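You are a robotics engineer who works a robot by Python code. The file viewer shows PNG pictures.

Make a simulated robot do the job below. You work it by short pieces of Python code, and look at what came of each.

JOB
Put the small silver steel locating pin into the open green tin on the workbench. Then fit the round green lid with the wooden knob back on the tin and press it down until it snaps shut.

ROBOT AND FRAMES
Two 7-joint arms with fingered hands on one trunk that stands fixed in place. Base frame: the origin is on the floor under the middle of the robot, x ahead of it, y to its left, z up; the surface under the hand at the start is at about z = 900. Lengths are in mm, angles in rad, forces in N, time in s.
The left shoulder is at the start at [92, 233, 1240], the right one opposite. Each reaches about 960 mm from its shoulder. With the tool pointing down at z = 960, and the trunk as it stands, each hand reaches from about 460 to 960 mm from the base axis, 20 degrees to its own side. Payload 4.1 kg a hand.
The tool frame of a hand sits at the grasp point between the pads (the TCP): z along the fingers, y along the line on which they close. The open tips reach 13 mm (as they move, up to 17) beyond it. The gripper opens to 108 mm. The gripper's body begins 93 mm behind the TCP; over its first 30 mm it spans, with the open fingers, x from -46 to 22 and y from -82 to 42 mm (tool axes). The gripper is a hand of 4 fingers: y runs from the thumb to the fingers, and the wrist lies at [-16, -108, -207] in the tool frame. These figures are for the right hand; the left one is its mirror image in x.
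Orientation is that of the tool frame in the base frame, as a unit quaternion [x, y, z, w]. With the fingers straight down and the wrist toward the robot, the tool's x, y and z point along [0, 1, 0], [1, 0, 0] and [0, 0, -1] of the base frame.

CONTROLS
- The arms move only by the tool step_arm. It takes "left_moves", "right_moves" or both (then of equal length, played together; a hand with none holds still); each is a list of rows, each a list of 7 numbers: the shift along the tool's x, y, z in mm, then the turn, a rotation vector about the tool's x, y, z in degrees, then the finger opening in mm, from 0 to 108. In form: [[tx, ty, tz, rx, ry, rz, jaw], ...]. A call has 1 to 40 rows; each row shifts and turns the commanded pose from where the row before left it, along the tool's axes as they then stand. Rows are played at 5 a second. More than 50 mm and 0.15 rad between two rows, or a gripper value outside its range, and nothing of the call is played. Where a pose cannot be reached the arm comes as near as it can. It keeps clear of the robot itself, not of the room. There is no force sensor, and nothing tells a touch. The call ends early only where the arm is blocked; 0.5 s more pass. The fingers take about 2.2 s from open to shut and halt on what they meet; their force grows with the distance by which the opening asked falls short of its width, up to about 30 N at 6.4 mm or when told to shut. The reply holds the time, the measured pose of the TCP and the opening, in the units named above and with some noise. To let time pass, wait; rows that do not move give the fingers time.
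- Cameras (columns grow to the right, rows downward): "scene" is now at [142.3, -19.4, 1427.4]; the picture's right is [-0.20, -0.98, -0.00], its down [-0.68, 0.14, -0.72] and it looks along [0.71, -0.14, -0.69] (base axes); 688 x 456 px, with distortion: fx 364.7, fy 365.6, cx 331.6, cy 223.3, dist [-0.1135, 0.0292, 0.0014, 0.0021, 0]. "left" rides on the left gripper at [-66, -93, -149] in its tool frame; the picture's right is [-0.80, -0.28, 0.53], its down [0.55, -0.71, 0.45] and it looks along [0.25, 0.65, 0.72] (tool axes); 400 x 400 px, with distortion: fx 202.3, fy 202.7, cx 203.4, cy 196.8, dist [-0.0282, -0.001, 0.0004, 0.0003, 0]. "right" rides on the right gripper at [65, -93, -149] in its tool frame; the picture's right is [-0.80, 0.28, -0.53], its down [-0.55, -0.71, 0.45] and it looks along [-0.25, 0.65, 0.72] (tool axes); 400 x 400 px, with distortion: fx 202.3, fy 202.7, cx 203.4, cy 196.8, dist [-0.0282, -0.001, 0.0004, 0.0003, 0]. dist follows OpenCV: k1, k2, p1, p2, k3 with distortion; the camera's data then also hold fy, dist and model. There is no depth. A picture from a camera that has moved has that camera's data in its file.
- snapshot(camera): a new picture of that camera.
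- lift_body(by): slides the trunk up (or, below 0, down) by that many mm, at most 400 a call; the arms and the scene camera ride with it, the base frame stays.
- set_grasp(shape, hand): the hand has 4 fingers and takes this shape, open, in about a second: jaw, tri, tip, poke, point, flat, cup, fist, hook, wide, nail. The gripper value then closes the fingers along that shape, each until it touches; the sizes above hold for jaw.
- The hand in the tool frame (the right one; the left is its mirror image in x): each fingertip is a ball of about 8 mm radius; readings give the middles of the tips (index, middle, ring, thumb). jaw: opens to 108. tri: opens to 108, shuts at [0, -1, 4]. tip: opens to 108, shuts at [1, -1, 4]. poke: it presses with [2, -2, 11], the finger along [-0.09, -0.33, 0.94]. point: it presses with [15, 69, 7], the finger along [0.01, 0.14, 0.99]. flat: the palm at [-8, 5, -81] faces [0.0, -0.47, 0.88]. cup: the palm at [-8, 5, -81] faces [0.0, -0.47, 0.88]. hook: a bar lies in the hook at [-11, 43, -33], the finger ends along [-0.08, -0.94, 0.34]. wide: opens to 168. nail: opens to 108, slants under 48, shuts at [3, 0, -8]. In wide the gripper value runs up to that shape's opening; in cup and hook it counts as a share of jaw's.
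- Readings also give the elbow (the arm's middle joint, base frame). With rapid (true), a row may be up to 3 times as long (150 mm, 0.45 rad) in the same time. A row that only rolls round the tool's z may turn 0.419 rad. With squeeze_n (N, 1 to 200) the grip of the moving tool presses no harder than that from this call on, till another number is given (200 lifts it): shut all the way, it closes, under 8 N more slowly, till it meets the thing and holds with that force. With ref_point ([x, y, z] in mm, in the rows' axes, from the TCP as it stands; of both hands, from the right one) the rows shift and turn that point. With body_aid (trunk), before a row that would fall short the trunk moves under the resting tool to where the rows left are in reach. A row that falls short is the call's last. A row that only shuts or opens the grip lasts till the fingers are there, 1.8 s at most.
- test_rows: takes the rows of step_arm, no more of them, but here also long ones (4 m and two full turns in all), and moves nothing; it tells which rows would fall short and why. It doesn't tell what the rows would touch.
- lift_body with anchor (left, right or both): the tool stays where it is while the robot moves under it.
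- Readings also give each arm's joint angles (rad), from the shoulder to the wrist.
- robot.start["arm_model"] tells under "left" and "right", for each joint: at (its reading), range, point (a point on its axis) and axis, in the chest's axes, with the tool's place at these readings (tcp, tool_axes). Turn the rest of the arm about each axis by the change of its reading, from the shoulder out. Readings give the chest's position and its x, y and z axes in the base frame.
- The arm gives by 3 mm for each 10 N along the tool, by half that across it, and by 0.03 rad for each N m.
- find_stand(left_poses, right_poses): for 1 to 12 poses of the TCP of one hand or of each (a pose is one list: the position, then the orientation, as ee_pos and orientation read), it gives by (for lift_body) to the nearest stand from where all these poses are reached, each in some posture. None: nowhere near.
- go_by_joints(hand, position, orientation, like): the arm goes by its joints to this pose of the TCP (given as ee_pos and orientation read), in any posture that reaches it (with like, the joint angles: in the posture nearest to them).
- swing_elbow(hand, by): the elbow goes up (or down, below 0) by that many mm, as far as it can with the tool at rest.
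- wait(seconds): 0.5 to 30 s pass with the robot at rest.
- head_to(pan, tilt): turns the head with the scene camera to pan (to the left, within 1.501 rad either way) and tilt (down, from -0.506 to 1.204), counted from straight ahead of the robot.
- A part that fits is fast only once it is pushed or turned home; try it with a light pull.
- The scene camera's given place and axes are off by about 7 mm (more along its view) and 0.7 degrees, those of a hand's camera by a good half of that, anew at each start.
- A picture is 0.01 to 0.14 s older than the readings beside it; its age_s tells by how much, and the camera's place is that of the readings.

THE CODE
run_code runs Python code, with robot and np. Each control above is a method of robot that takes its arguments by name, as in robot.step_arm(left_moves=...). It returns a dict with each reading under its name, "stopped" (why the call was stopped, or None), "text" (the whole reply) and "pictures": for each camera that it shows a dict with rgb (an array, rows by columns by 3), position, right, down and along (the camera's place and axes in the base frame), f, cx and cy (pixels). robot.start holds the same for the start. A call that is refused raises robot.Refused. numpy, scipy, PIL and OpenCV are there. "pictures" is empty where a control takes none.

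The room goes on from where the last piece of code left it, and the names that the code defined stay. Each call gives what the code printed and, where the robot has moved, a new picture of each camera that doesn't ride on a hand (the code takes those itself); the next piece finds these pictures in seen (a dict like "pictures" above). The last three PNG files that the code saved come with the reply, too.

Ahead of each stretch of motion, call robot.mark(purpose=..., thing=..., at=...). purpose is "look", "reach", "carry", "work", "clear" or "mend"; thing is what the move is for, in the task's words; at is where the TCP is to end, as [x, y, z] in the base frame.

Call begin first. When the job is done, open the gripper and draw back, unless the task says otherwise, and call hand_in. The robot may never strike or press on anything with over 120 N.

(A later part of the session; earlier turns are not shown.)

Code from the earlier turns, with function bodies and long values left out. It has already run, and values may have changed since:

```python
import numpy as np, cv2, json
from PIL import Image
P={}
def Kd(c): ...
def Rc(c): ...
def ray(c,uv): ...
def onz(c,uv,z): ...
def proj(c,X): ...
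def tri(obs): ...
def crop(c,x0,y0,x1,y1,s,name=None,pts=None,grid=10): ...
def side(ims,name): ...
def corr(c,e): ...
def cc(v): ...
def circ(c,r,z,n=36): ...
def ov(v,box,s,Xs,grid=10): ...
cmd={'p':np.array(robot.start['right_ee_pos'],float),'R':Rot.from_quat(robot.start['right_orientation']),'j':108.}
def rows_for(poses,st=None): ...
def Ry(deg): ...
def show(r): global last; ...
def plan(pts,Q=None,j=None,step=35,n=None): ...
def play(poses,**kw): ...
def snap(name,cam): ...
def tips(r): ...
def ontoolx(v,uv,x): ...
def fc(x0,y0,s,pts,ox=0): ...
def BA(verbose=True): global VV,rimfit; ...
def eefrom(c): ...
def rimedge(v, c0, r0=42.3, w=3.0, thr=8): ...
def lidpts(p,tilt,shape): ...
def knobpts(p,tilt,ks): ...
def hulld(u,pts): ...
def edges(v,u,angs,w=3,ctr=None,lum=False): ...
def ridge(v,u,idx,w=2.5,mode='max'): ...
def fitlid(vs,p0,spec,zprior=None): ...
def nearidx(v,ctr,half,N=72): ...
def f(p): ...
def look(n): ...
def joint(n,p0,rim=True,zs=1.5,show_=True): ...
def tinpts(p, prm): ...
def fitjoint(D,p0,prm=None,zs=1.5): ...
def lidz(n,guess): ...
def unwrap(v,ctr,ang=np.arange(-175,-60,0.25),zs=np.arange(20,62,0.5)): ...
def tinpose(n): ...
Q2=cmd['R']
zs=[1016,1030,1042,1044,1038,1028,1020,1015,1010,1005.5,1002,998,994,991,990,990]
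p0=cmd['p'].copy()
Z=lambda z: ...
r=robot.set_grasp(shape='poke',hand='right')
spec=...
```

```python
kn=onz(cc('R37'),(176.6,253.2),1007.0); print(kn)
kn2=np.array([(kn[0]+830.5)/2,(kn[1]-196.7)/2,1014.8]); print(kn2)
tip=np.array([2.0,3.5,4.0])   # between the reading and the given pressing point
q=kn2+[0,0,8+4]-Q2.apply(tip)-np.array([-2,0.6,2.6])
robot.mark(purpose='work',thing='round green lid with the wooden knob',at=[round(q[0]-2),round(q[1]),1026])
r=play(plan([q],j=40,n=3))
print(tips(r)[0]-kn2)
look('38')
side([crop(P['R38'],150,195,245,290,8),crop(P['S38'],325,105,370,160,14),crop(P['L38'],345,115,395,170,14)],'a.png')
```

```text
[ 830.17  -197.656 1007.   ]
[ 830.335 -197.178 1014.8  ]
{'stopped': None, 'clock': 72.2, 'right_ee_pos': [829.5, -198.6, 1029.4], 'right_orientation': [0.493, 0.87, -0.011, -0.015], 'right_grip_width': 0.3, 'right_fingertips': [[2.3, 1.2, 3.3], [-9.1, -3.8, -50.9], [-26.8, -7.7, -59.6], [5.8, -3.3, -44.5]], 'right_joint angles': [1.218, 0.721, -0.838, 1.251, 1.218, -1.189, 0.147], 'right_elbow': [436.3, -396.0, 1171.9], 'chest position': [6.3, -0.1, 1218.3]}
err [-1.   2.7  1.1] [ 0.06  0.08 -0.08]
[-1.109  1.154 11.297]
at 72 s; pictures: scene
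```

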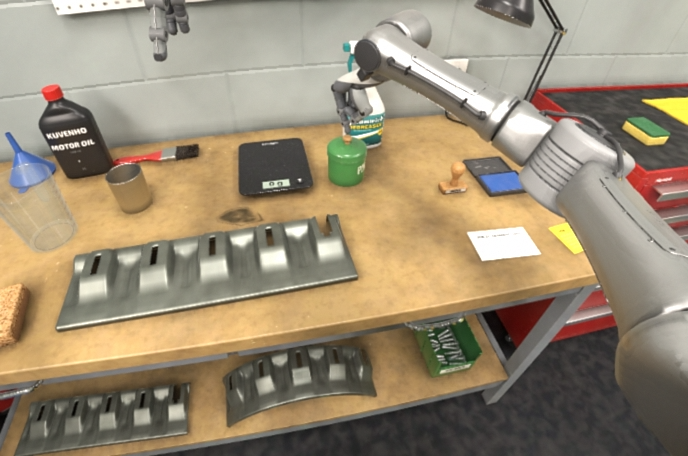

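View /workdir/runs/start0/a.png

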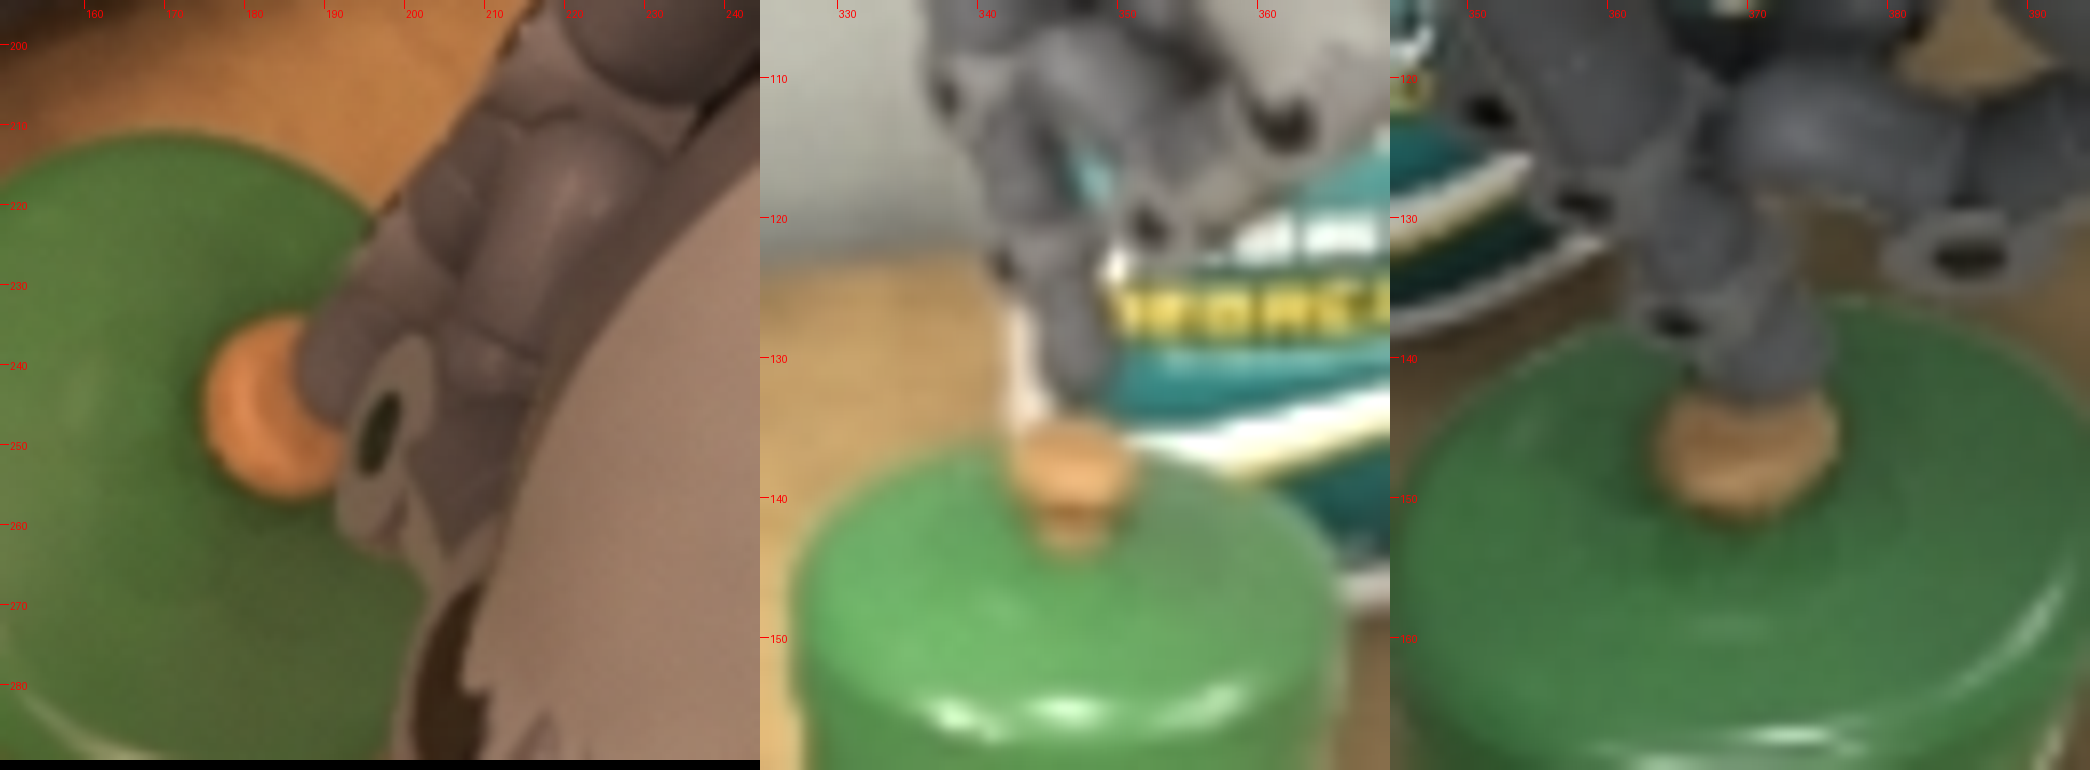

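```python
p0=cmd['p']+[0.7,0,0]
r=play([(p0+[0,0,-d],Q2,40) for d in (3,6,9.5,13,16,18,18)])
print(tips(r)[0]-kn2)
look('39')
spec={'R':(list(range(50,90,5))+list(range(215,280,5)),[],list(range(-250,-130,15))),'L':(list(range(-60,15,6))+list(range(165,212,6)),[],list(range(0,200,20))),'S':(list(range(-15,15,6))+list(range(170,260,6)),[],list(range(20,161,20)))}
xx,D=lidz('39',-11)
side([crop(P['R39'],140,195,235,290,7),crop(P['S39'],320,105,375,190,8),crop(P['L39'],338,115,400,195,8)],'a.png')
```

```text
{'stopped': None, 'clock': 73.8, 'right_ee_pos': [830.5, -200.7, 1020.0], 'right_orientation': [0.493, 0.87, -0.007, -0.012], 'right_grip_width': 0.3, 'right_fingertips': [[3.6, -1.7, 3.3], [-9.1, -3.8, -50.9], [-26.8, -7.7, -59.6], [5.8, -3.3, -44.5]], 'right_joint angles': [1.203, 0.714, -0.838, 1.244, 1.208, -1.168, 0.141], 'right_elbow': [434.7, -395.9, 1164.7], 'chest position': [5.0, -0.3, 1219.3]}
err [-0.7  0.6  9.7] [ 0.29 -0.45 -0.08]
[-3.234 -1.308  1.992]
lid-tin [  0.1  -0.3 -11.2] [0.2 0.2 0.3] tilt [ 0.5 -0.8] [0.4 0.4] [-1.78  1.23  0.54  1.08  0.43  0.96 42.5   4.  ] 1.16
lid-tin [  0.1  -0.4 -11.2] [0.2 0.2 0.3] tilt [ 0.4 -0.7] [0.3 0.4] [-1.78  1.23  0.54  1.08  0.44  0.94 42.5   4.  ] 1.15
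at 74 s; pictures: scene, a.png
```

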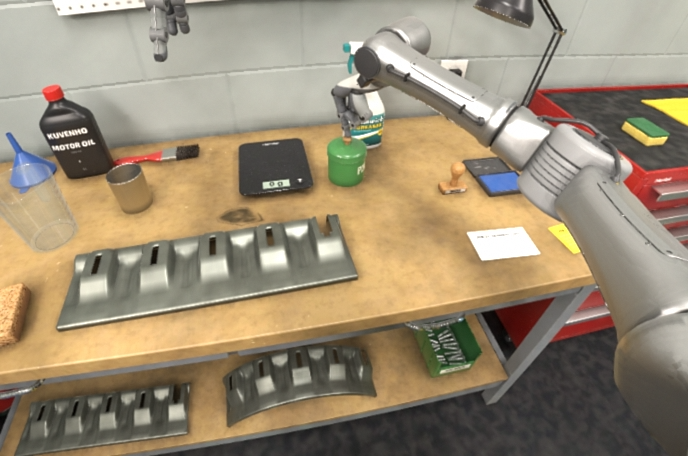

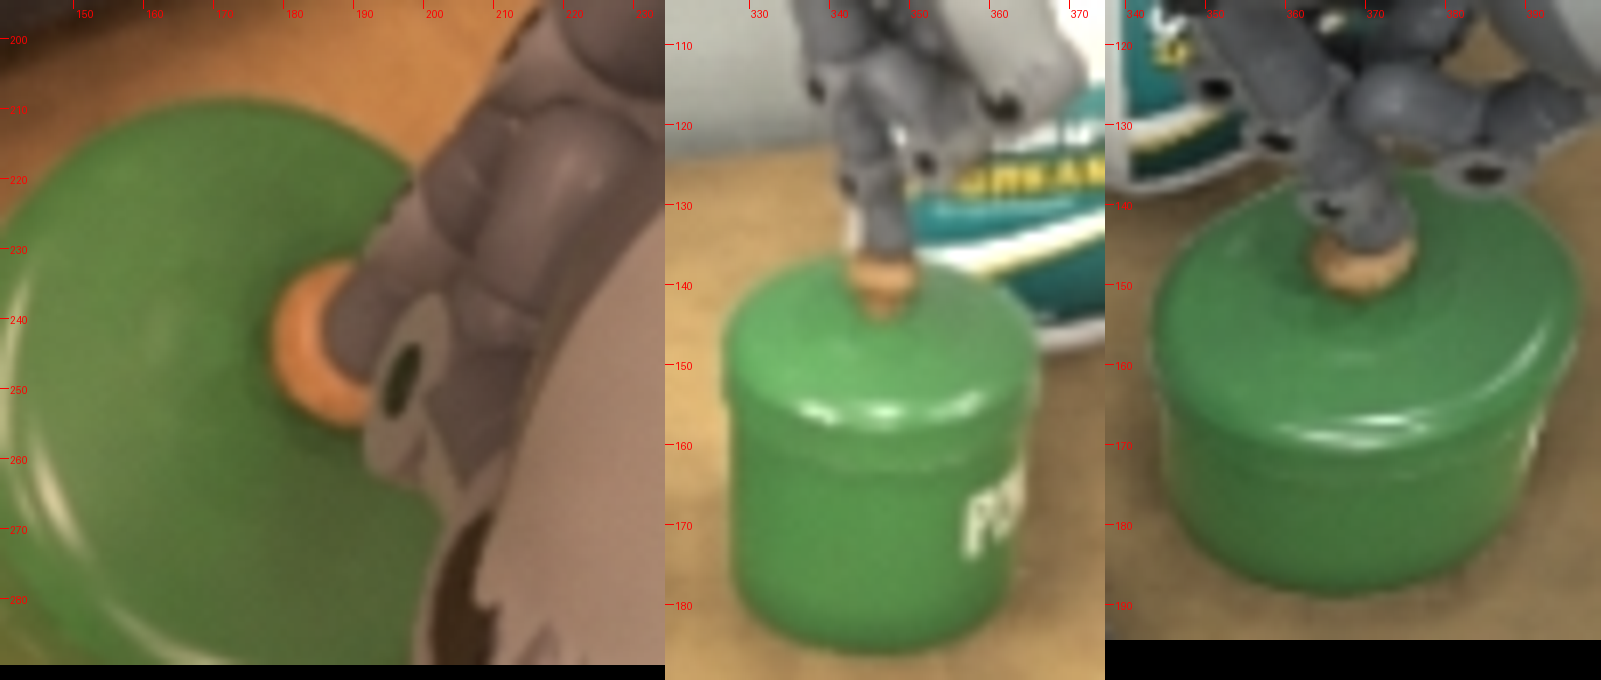

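```python
p0=cmd['p'].copy()
r=play([(p0+[0.7,0.4,-3],Q2,40),(p0+[1.2,0.7,-6],Q2,40)])
print(tips(r)[0]-kn2)
look('40')
xx,D=lidz('40',-11)
side([crop(P['R40'],140,195,235,290,7),crop(P['S40'],320,105,375,190,8),crop(P['L40'],338,115,400,195,8)],'b.png')
```

```text
{'stopped': None, 'clock': 74.7, 'right_ee_pos': [831.6, -198.6, 1020.7], 'right_orientation': [0.494, 0.87, -0.005, -0.011], 'right_grip_width': 0.3, 'right_fingertips': [[2.9, -3.9, 2.6], [-9.1, -3.8, -50.9], [-26.8, -7.7, -59.6], [6.2, -4.3, -44.4]], 'right_joint angles': [1.206, 0.705, -0.838, 1.225, 1.208, -1.159, 0.131], 'right_elbow': [433.3, -389.1, 1165.9], 'chest position': [2.8, -0.2, 1218.9]}
err [-0.8  2.  16.4] [ 0.44 -0.66 -0.18]
[-3.631 -0.924  3.418]
lid-tin [  0.3  -0.8 -11.5] [0.3 0.2 0.3] tilt [ 0.1 -0.9] [0.4 0.4] [-1.36  1.13  0.86  1.38  0.29  0.92 42.5   4.  ] 1.99
lid-tin [  0.3  -0.8 -11.9] [0.2 0.2 0.3] tilt [ 0.4 -1.1] [0.4 0.4] [-1.42  1.19  0.84  1.35  0.28  0.91 42.5   4.  ] 1.46
at 75 s; pictures: scene, b.png
```

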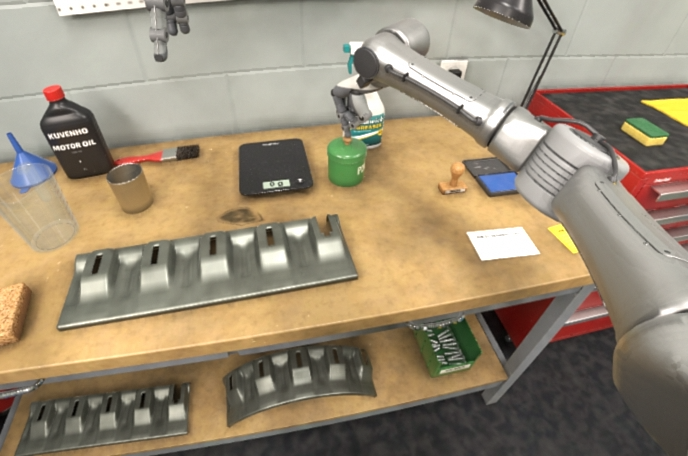

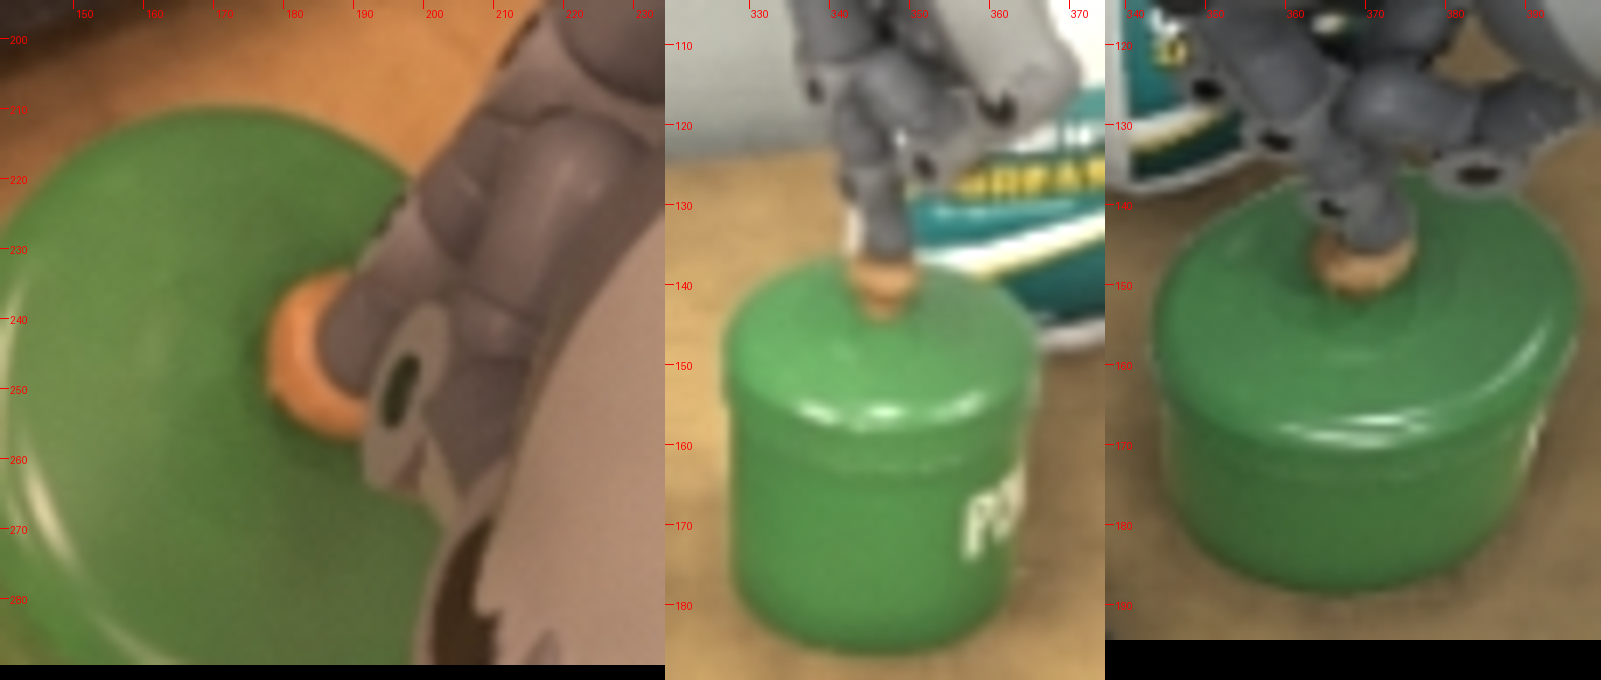

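```python
robot.mark(purpose='clear',thing='round green lid with the wooden knob',at=[715,-290,1120])
p0=cmd['p'].copy()
pl=plan([p0+[0,0,22],p0+[-3,-2,50],p0+[-50,-40,95],[715,-290,1120]],step=30)
r=play(pl)
r=robot.set_grasp(shape='jaw',hand='right'); show(r)
look('41')
spec={'R':(list(range(-120,70,6)),[],list(range(0,360,20))),'L':(list(range(-100,15,6))+list(range(165,212,6)),[],list(range(0,360,20))),'S':(list(range(-15,15,6))+list(range(170,260,6)),[],list(range(0,181,20)))}
side([crop(P['S41'],320,115,375,195,9),crop(P['L41'],338,120,400,200,9)],'a.png')
Image.fromarray(P['R41']['rgb']).resize((900,900),Image.BICUBIC).save('r.png')
side([Image.fromarray(P['scene']['rgb']),Image.fromarray(P['S41']['rgb'])],'c.png')
```

```text
{'stopped': None, 'clock': 77.0, 'right_ee_pos': [713.2, -288.3, 1122.6], 'right_orientation': [0.494, 0.869, -0.012, -0.014], 'right_grip_width': 0.3, 'right_fingertips': [[1.8, 1.4, 3.9], [-9.1, -3.8, -50.9], [-26.8, -7.7, -59.6], [5.8, -3.1, -44.6]], 'right_joint angles': [1.107, 1.093, -0.665, 1.738, 1.379, -1.349, 0.278], 'right_elbow': [354.4, -513.8, 1208.4], 'chest position': [5.4, 1.0, 1217.9]}
err [-1.8  1.7  2.6] [-0.09  0.04 -0.23]
{'stopped': None, 'clock': 77.9, 'right_ee_pos': [712.8, -288.3, 1122.9], 'right_orientation': [0.494, 0.869, -0.012, -0.015], 'right_grip_width': 103.6, 'right_fingertips': [[7.2, 60.3, 3.1], [-10.2, 57.7, 5.1], [-28.3, 56.4, 2.2], [-7.1, -57.9, 2.3]], 'right_joint angles': [1.107, 1.094, -0.665, 1.738, 1.381, -1.351, 0.278], 'right_elbow': [354.4, -513.8, 1208.4], 'chest position': [5.3, 0.8, 1217.9]}
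err [-2.2  1.7  2.9] [-0.04  0.14 -0.23]
at 78 s; pictures: scene, a.png, r.png, c.png
```

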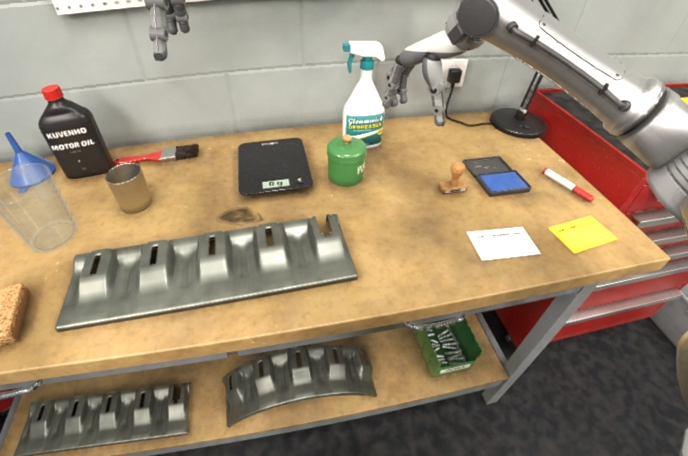

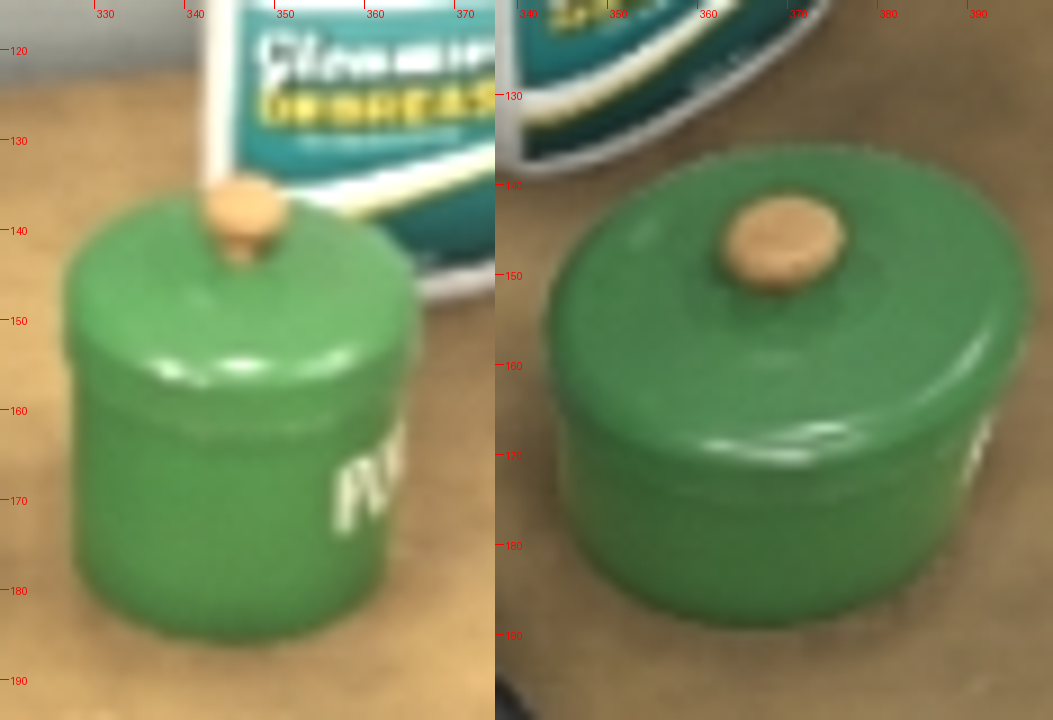

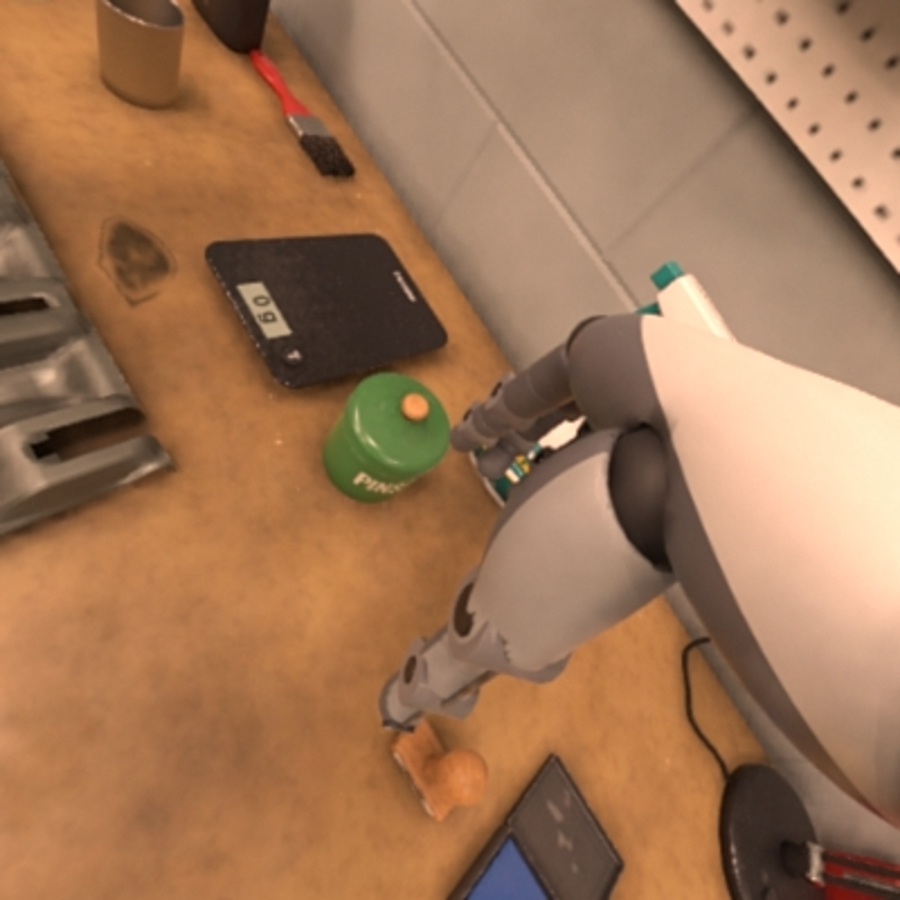

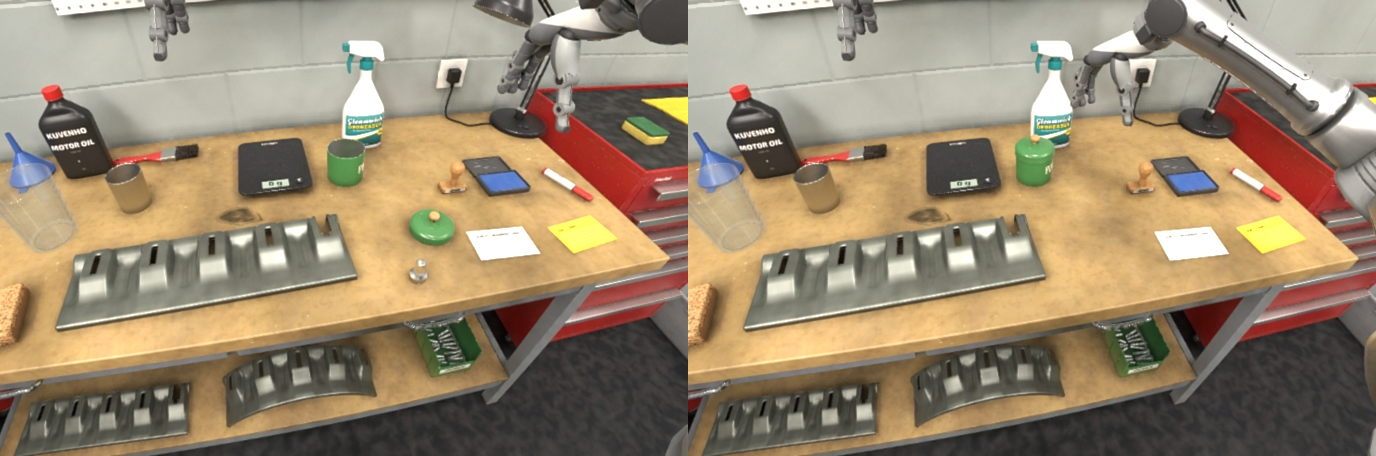

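Request:
hand_in()

```text
Handed in.
```

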